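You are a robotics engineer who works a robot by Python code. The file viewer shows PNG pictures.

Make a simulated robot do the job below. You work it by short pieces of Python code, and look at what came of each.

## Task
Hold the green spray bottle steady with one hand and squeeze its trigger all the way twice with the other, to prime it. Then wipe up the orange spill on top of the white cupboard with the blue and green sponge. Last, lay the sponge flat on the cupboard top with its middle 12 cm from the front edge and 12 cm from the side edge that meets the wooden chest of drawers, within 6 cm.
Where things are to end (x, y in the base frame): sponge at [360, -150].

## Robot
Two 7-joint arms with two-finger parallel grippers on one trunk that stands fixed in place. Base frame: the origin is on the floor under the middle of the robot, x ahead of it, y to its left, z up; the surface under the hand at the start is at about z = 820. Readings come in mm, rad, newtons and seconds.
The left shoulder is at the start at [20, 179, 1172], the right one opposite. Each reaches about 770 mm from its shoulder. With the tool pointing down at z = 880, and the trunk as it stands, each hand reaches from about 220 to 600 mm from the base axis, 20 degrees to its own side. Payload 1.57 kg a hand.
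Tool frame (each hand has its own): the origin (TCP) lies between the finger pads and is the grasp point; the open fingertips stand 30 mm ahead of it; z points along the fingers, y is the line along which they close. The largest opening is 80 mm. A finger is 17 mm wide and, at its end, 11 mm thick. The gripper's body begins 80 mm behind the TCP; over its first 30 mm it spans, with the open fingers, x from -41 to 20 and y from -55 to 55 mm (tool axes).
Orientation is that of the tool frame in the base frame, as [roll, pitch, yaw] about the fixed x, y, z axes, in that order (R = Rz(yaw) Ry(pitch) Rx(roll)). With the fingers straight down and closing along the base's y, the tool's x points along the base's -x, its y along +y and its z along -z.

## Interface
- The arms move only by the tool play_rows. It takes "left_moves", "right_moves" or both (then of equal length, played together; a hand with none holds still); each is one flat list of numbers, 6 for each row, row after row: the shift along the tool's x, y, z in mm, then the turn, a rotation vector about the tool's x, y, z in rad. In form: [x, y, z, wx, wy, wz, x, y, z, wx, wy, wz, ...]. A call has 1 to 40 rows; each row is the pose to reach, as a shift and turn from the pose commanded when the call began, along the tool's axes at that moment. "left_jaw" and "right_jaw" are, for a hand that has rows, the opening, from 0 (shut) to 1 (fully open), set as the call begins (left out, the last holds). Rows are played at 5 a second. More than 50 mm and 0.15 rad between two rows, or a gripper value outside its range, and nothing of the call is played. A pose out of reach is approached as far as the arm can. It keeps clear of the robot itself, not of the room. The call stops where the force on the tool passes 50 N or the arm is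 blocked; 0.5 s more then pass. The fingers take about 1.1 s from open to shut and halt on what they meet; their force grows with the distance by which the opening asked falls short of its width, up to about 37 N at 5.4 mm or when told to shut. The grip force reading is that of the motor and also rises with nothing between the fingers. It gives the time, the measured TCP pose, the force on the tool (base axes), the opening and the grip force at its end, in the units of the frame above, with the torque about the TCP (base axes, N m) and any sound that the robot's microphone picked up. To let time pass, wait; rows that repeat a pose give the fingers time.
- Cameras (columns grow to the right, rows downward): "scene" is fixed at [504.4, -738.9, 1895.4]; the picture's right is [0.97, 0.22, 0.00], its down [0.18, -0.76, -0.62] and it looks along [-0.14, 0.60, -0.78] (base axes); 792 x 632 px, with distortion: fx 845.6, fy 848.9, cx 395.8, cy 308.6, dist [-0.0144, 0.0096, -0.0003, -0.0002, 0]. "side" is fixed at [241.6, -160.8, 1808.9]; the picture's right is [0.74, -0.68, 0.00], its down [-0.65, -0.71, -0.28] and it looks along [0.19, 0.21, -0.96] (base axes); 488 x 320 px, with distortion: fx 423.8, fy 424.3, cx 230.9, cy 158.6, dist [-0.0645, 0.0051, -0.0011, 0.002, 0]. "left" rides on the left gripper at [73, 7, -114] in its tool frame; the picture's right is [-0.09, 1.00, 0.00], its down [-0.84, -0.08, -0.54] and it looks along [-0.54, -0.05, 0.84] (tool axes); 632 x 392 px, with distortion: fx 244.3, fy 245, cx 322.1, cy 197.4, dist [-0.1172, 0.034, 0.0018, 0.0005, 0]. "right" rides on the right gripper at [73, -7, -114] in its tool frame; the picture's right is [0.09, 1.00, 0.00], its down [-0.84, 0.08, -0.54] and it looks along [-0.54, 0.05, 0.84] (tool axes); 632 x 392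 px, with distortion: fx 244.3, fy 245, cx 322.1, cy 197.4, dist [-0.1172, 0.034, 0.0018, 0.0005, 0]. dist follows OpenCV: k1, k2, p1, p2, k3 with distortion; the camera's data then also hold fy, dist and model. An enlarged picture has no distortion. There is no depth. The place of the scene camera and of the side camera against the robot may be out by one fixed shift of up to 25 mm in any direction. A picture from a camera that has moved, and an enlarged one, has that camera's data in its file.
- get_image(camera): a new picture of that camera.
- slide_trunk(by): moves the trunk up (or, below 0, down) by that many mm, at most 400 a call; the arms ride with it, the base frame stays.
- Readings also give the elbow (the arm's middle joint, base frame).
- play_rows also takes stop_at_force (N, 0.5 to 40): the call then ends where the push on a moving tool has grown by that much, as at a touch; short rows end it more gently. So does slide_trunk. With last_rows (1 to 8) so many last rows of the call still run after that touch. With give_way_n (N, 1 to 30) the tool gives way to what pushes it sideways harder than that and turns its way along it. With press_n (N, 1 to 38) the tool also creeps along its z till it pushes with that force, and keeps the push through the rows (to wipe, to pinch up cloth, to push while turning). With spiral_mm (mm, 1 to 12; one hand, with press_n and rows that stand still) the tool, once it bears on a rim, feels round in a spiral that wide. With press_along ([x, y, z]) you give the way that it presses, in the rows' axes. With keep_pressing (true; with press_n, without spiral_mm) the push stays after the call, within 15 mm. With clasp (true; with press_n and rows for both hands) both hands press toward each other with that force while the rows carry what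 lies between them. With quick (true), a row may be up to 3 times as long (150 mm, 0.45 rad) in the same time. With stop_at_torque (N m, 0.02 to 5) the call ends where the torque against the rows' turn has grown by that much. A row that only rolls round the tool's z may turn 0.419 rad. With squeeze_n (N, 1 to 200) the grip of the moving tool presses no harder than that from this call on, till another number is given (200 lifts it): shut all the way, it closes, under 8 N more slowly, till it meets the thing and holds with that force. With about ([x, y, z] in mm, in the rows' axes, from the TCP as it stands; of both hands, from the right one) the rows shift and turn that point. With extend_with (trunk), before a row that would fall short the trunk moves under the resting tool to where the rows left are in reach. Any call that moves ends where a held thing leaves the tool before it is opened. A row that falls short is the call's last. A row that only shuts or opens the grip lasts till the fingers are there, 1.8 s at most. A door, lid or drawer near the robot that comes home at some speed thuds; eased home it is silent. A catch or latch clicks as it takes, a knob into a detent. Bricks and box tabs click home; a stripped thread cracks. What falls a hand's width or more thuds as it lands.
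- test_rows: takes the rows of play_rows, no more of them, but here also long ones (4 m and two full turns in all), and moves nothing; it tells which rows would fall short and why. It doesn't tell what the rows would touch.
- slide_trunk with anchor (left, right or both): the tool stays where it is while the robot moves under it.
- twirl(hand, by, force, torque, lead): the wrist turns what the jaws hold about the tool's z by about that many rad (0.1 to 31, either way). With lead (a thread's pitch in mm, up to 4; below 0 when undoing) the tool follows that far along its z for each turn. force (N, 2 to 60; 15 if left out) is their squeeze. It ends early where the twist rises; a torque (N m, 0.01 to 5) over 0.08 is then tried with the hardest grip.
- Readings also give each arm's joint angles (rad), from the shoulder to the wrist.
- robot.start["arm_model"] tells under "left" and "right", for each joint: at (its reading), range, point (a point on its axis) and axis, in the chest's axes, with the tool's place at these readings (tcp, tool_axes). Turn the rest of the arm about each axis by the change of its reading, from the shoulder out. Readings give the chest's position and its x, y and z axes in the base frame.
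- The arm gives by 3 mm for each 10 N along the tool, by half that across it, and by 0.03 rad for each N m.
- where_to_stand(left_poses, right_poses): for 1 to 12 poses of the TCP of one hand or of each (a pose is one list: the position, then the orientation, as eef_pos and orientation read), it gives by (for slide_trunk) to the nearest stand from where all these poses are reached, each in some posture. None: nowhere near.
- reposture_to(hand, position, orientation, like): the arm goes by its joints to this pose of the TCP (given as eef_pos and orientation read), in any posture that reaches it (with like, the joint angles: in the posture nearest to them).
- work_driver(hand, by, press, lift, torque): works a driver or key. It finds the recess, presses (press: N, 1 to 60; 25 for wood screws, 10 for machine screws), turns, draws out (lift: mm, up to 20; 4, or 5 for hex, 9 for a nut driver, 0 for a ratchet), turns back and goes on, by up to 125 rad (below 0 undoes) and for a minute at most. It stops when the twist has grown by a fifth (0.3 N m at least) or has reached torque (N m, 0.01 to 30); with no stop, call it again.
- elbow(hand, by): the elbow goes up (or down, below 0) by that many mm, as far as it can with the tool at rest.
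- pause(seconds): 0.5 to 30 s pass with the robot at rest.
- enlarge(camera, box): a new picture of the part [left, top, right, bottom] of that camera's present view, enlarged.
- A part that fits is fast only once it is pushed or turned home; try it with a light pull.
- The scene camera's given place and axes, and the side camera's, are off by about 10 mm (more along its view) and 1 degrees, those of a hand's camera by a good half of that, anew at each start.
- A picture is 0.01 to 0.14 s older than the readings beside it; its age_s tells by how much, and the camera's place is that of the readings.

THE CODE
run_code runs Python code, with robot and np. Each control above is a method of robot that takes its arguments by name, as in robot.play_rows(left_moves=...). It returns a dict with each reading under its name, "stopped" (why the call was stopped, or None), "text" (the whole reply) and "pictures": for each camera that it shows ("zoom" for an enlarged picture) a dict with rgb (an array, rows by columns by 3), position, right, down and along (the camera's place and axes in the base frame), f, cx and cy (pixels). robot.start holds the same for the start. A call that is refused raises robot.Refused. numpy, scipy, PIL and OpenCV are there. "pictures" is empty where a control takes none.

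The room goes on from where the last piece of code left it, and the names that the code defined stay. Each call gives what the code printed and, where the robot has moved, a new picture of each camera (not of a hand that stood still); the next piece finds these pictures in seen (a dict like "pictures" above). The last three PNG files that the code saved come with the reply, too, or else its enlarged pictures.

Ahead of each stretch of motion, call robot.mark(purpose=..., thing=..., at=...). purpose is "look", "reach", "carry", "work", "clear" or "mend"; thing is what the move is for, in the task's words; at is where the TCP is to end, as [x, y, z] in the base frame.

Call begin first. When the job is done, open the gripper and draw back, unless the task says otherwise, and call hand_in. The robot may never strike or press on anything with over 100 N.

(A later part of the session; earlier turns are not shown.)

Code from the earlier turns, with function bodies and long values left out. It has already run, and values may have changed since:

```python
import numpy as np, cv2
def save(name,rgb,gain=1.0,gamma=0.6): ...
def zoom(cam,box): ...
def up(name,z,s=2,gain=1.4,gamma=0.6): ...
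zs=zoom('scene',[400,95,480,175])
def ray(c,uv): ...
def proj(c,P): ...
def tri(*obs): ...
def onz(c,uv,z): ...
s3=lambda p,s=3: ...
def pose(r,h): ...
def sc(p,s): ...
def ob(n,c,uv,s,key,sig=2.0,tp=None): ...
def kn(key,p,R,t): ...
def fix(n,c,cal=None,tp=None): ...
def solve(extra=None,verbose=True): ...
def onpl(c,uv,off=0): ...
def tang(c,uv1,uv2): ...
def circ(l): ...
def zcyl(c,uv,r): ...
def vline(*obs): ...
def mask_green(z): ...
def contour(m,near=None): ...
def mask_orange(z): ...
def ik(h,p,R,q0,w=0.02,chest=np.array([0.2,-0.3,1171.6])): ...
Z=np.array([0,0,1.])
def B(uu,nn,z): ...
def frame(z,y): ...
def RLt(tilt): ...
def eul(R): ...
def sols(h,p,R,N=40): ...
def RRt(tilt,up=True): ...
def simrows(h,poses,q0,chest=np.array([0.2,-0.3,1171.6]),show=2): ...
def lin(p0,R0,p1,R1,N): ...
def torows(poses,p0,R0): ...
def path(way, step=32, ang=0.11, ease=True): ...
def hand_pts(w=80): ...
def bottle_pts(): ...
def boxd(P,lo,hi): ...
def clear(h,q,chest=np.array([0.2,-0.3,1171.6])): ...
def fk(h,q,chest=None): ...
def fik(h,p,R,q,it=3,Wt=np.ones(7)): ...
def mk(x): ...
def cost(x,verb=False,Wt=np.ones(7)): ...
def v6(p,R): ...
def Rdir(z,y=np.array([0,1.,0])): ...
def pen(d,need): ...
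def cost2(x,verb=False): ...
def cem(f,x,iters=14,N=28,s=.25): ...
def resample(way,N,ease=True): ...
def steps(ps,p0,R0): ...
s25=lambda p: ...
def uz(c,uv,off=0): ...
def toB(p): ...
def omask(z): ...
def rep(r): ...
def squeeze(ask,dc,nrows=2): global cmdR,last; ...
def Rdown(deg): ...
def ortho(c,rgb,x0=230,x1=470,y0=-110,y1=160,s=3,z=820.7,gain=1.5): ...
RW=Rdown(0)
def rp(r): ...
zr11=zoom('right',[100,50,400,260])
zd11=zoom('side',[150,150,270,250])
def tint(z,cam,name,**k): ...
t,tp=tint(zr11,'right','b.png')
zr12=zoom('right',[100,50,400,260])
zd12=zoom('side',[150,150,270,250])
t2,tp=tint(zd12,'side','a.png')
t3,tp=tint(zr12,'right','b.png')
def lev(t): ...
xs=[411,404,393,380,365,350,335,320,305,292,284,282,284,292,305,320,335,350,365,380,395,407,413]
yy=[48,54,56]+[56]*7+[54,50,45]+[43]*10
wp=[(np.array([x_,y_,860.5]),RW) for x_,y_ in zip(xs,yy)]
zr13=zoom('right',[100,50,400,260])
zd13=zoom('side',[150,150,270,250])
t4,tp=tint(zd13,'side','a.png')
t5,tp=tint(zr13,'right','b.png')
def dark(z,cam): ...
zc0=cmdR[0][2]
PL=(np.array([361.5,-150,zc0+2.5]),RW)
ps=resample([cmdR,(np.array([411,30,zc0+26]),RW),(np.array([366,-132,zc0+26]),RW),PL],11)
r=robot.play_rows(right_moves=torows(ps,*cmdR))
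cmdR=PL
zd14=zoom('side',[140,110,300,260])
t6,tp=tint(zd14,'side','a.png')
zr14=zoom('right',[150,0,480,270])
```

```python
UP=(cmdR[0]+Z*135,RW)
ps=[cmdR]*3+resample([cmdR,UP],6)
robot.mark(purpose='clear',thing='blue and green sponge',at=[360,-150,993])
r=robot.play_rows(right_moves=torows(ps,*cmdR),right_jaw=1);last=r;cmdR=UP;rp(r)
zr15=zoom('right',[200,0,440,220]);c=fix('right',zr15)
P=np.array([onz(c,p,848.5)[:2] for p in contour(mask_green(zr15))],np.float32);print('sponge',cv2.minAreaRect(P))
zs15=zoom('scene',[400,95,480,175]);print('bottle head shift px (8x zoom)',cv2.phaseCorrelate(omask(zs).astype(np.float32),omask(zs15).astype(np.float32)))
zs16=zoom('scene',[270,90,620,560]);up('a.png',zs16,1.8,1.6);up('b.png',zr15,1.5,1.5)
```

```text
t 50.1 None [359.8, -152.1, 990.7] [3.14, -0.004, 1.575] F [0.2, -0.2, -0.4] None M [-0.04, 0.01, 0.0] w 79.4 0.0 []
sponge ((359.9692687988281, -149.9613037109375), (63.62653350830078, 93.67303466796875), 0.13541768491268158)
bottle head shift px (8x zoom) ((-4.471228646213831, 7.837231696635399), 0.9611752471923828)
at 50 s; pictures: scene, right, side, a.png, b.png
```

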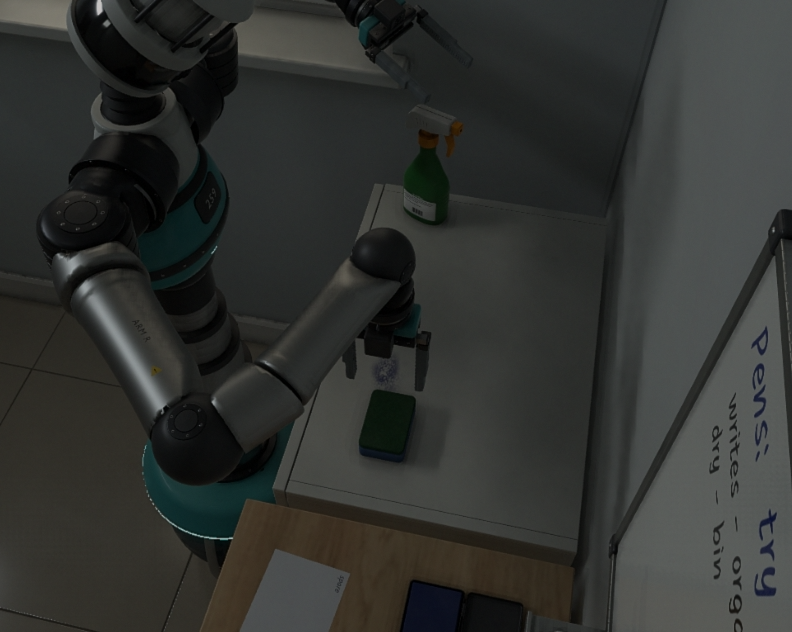

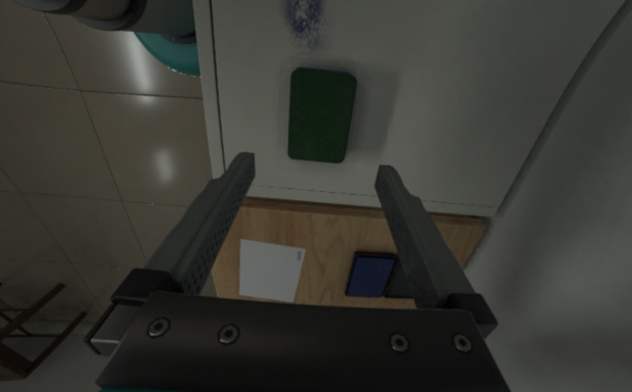

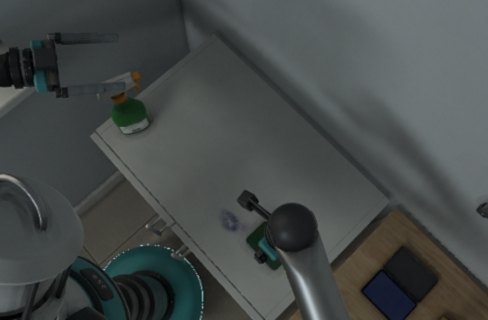

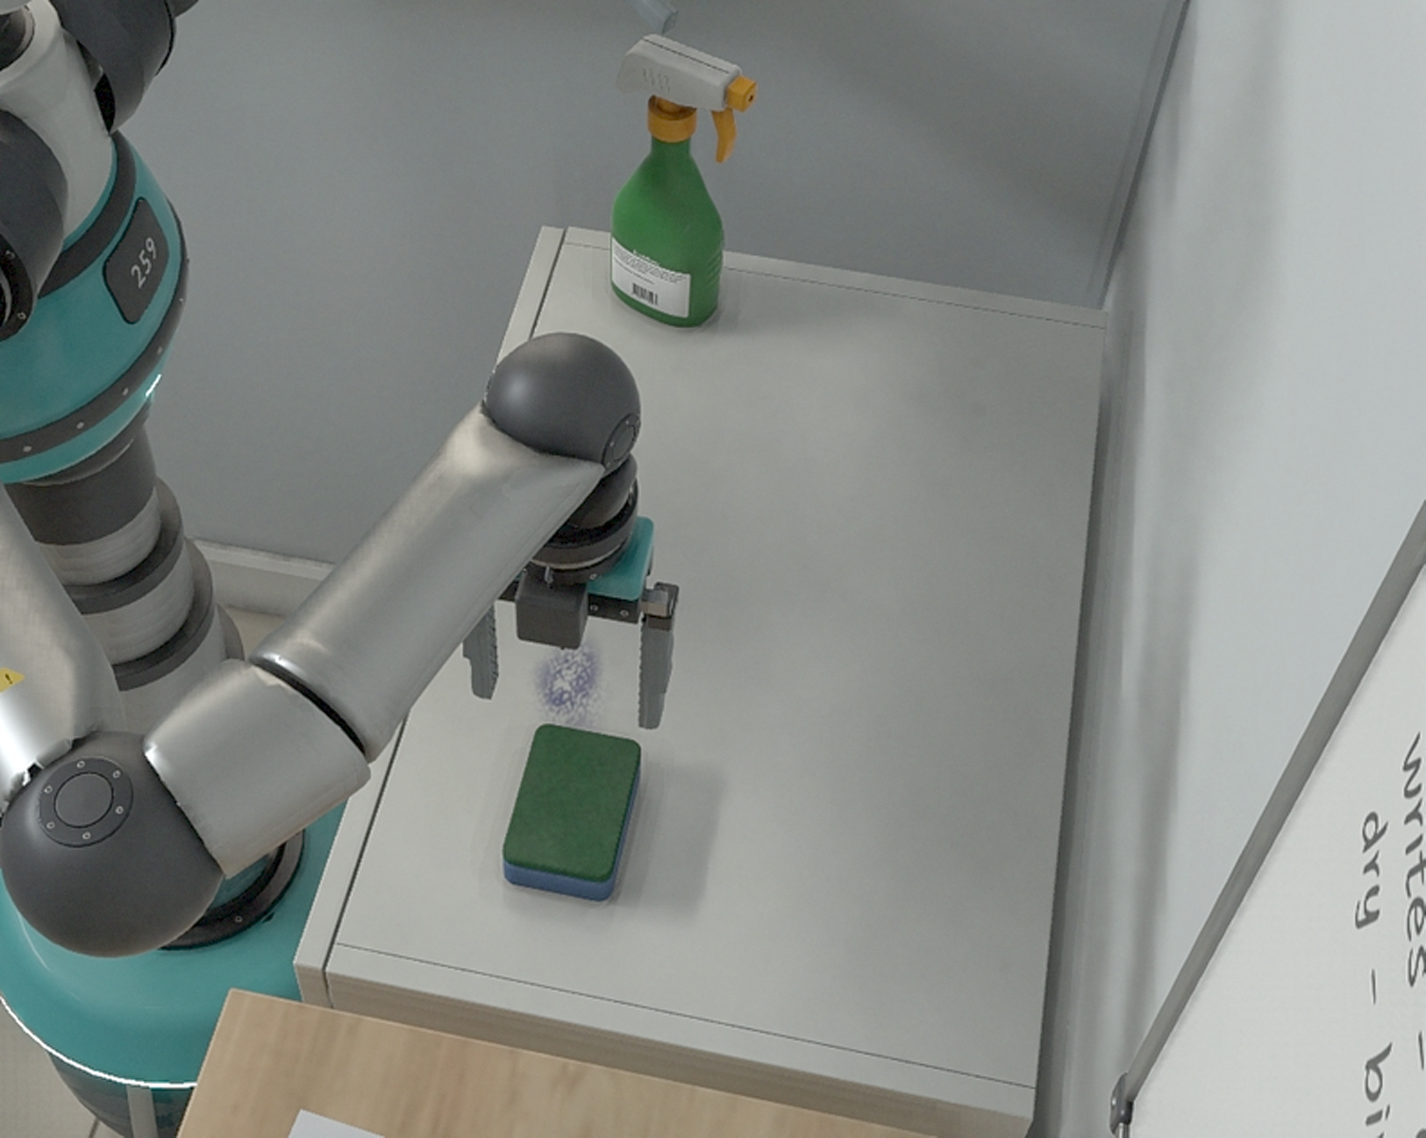

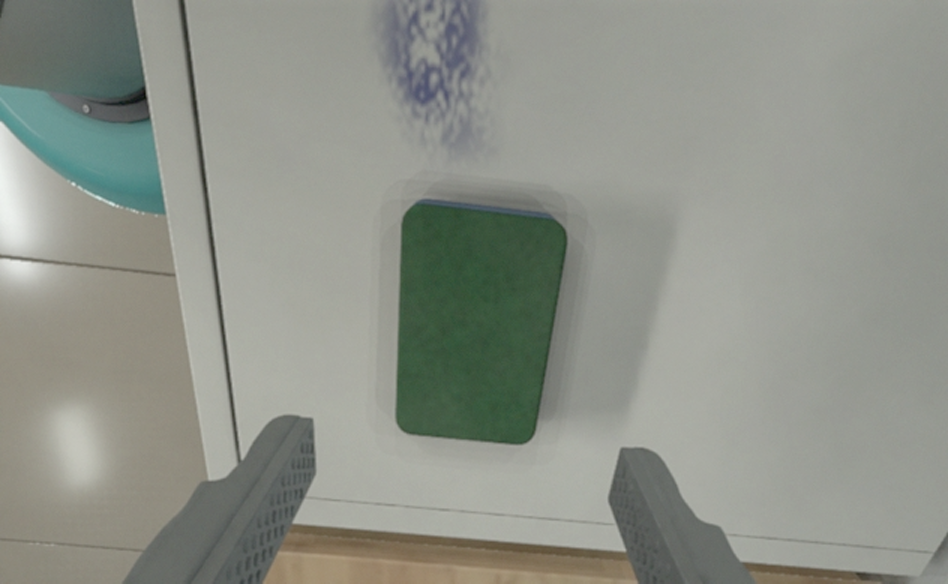

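Request:
hand_in()

```text
Handed in.
```

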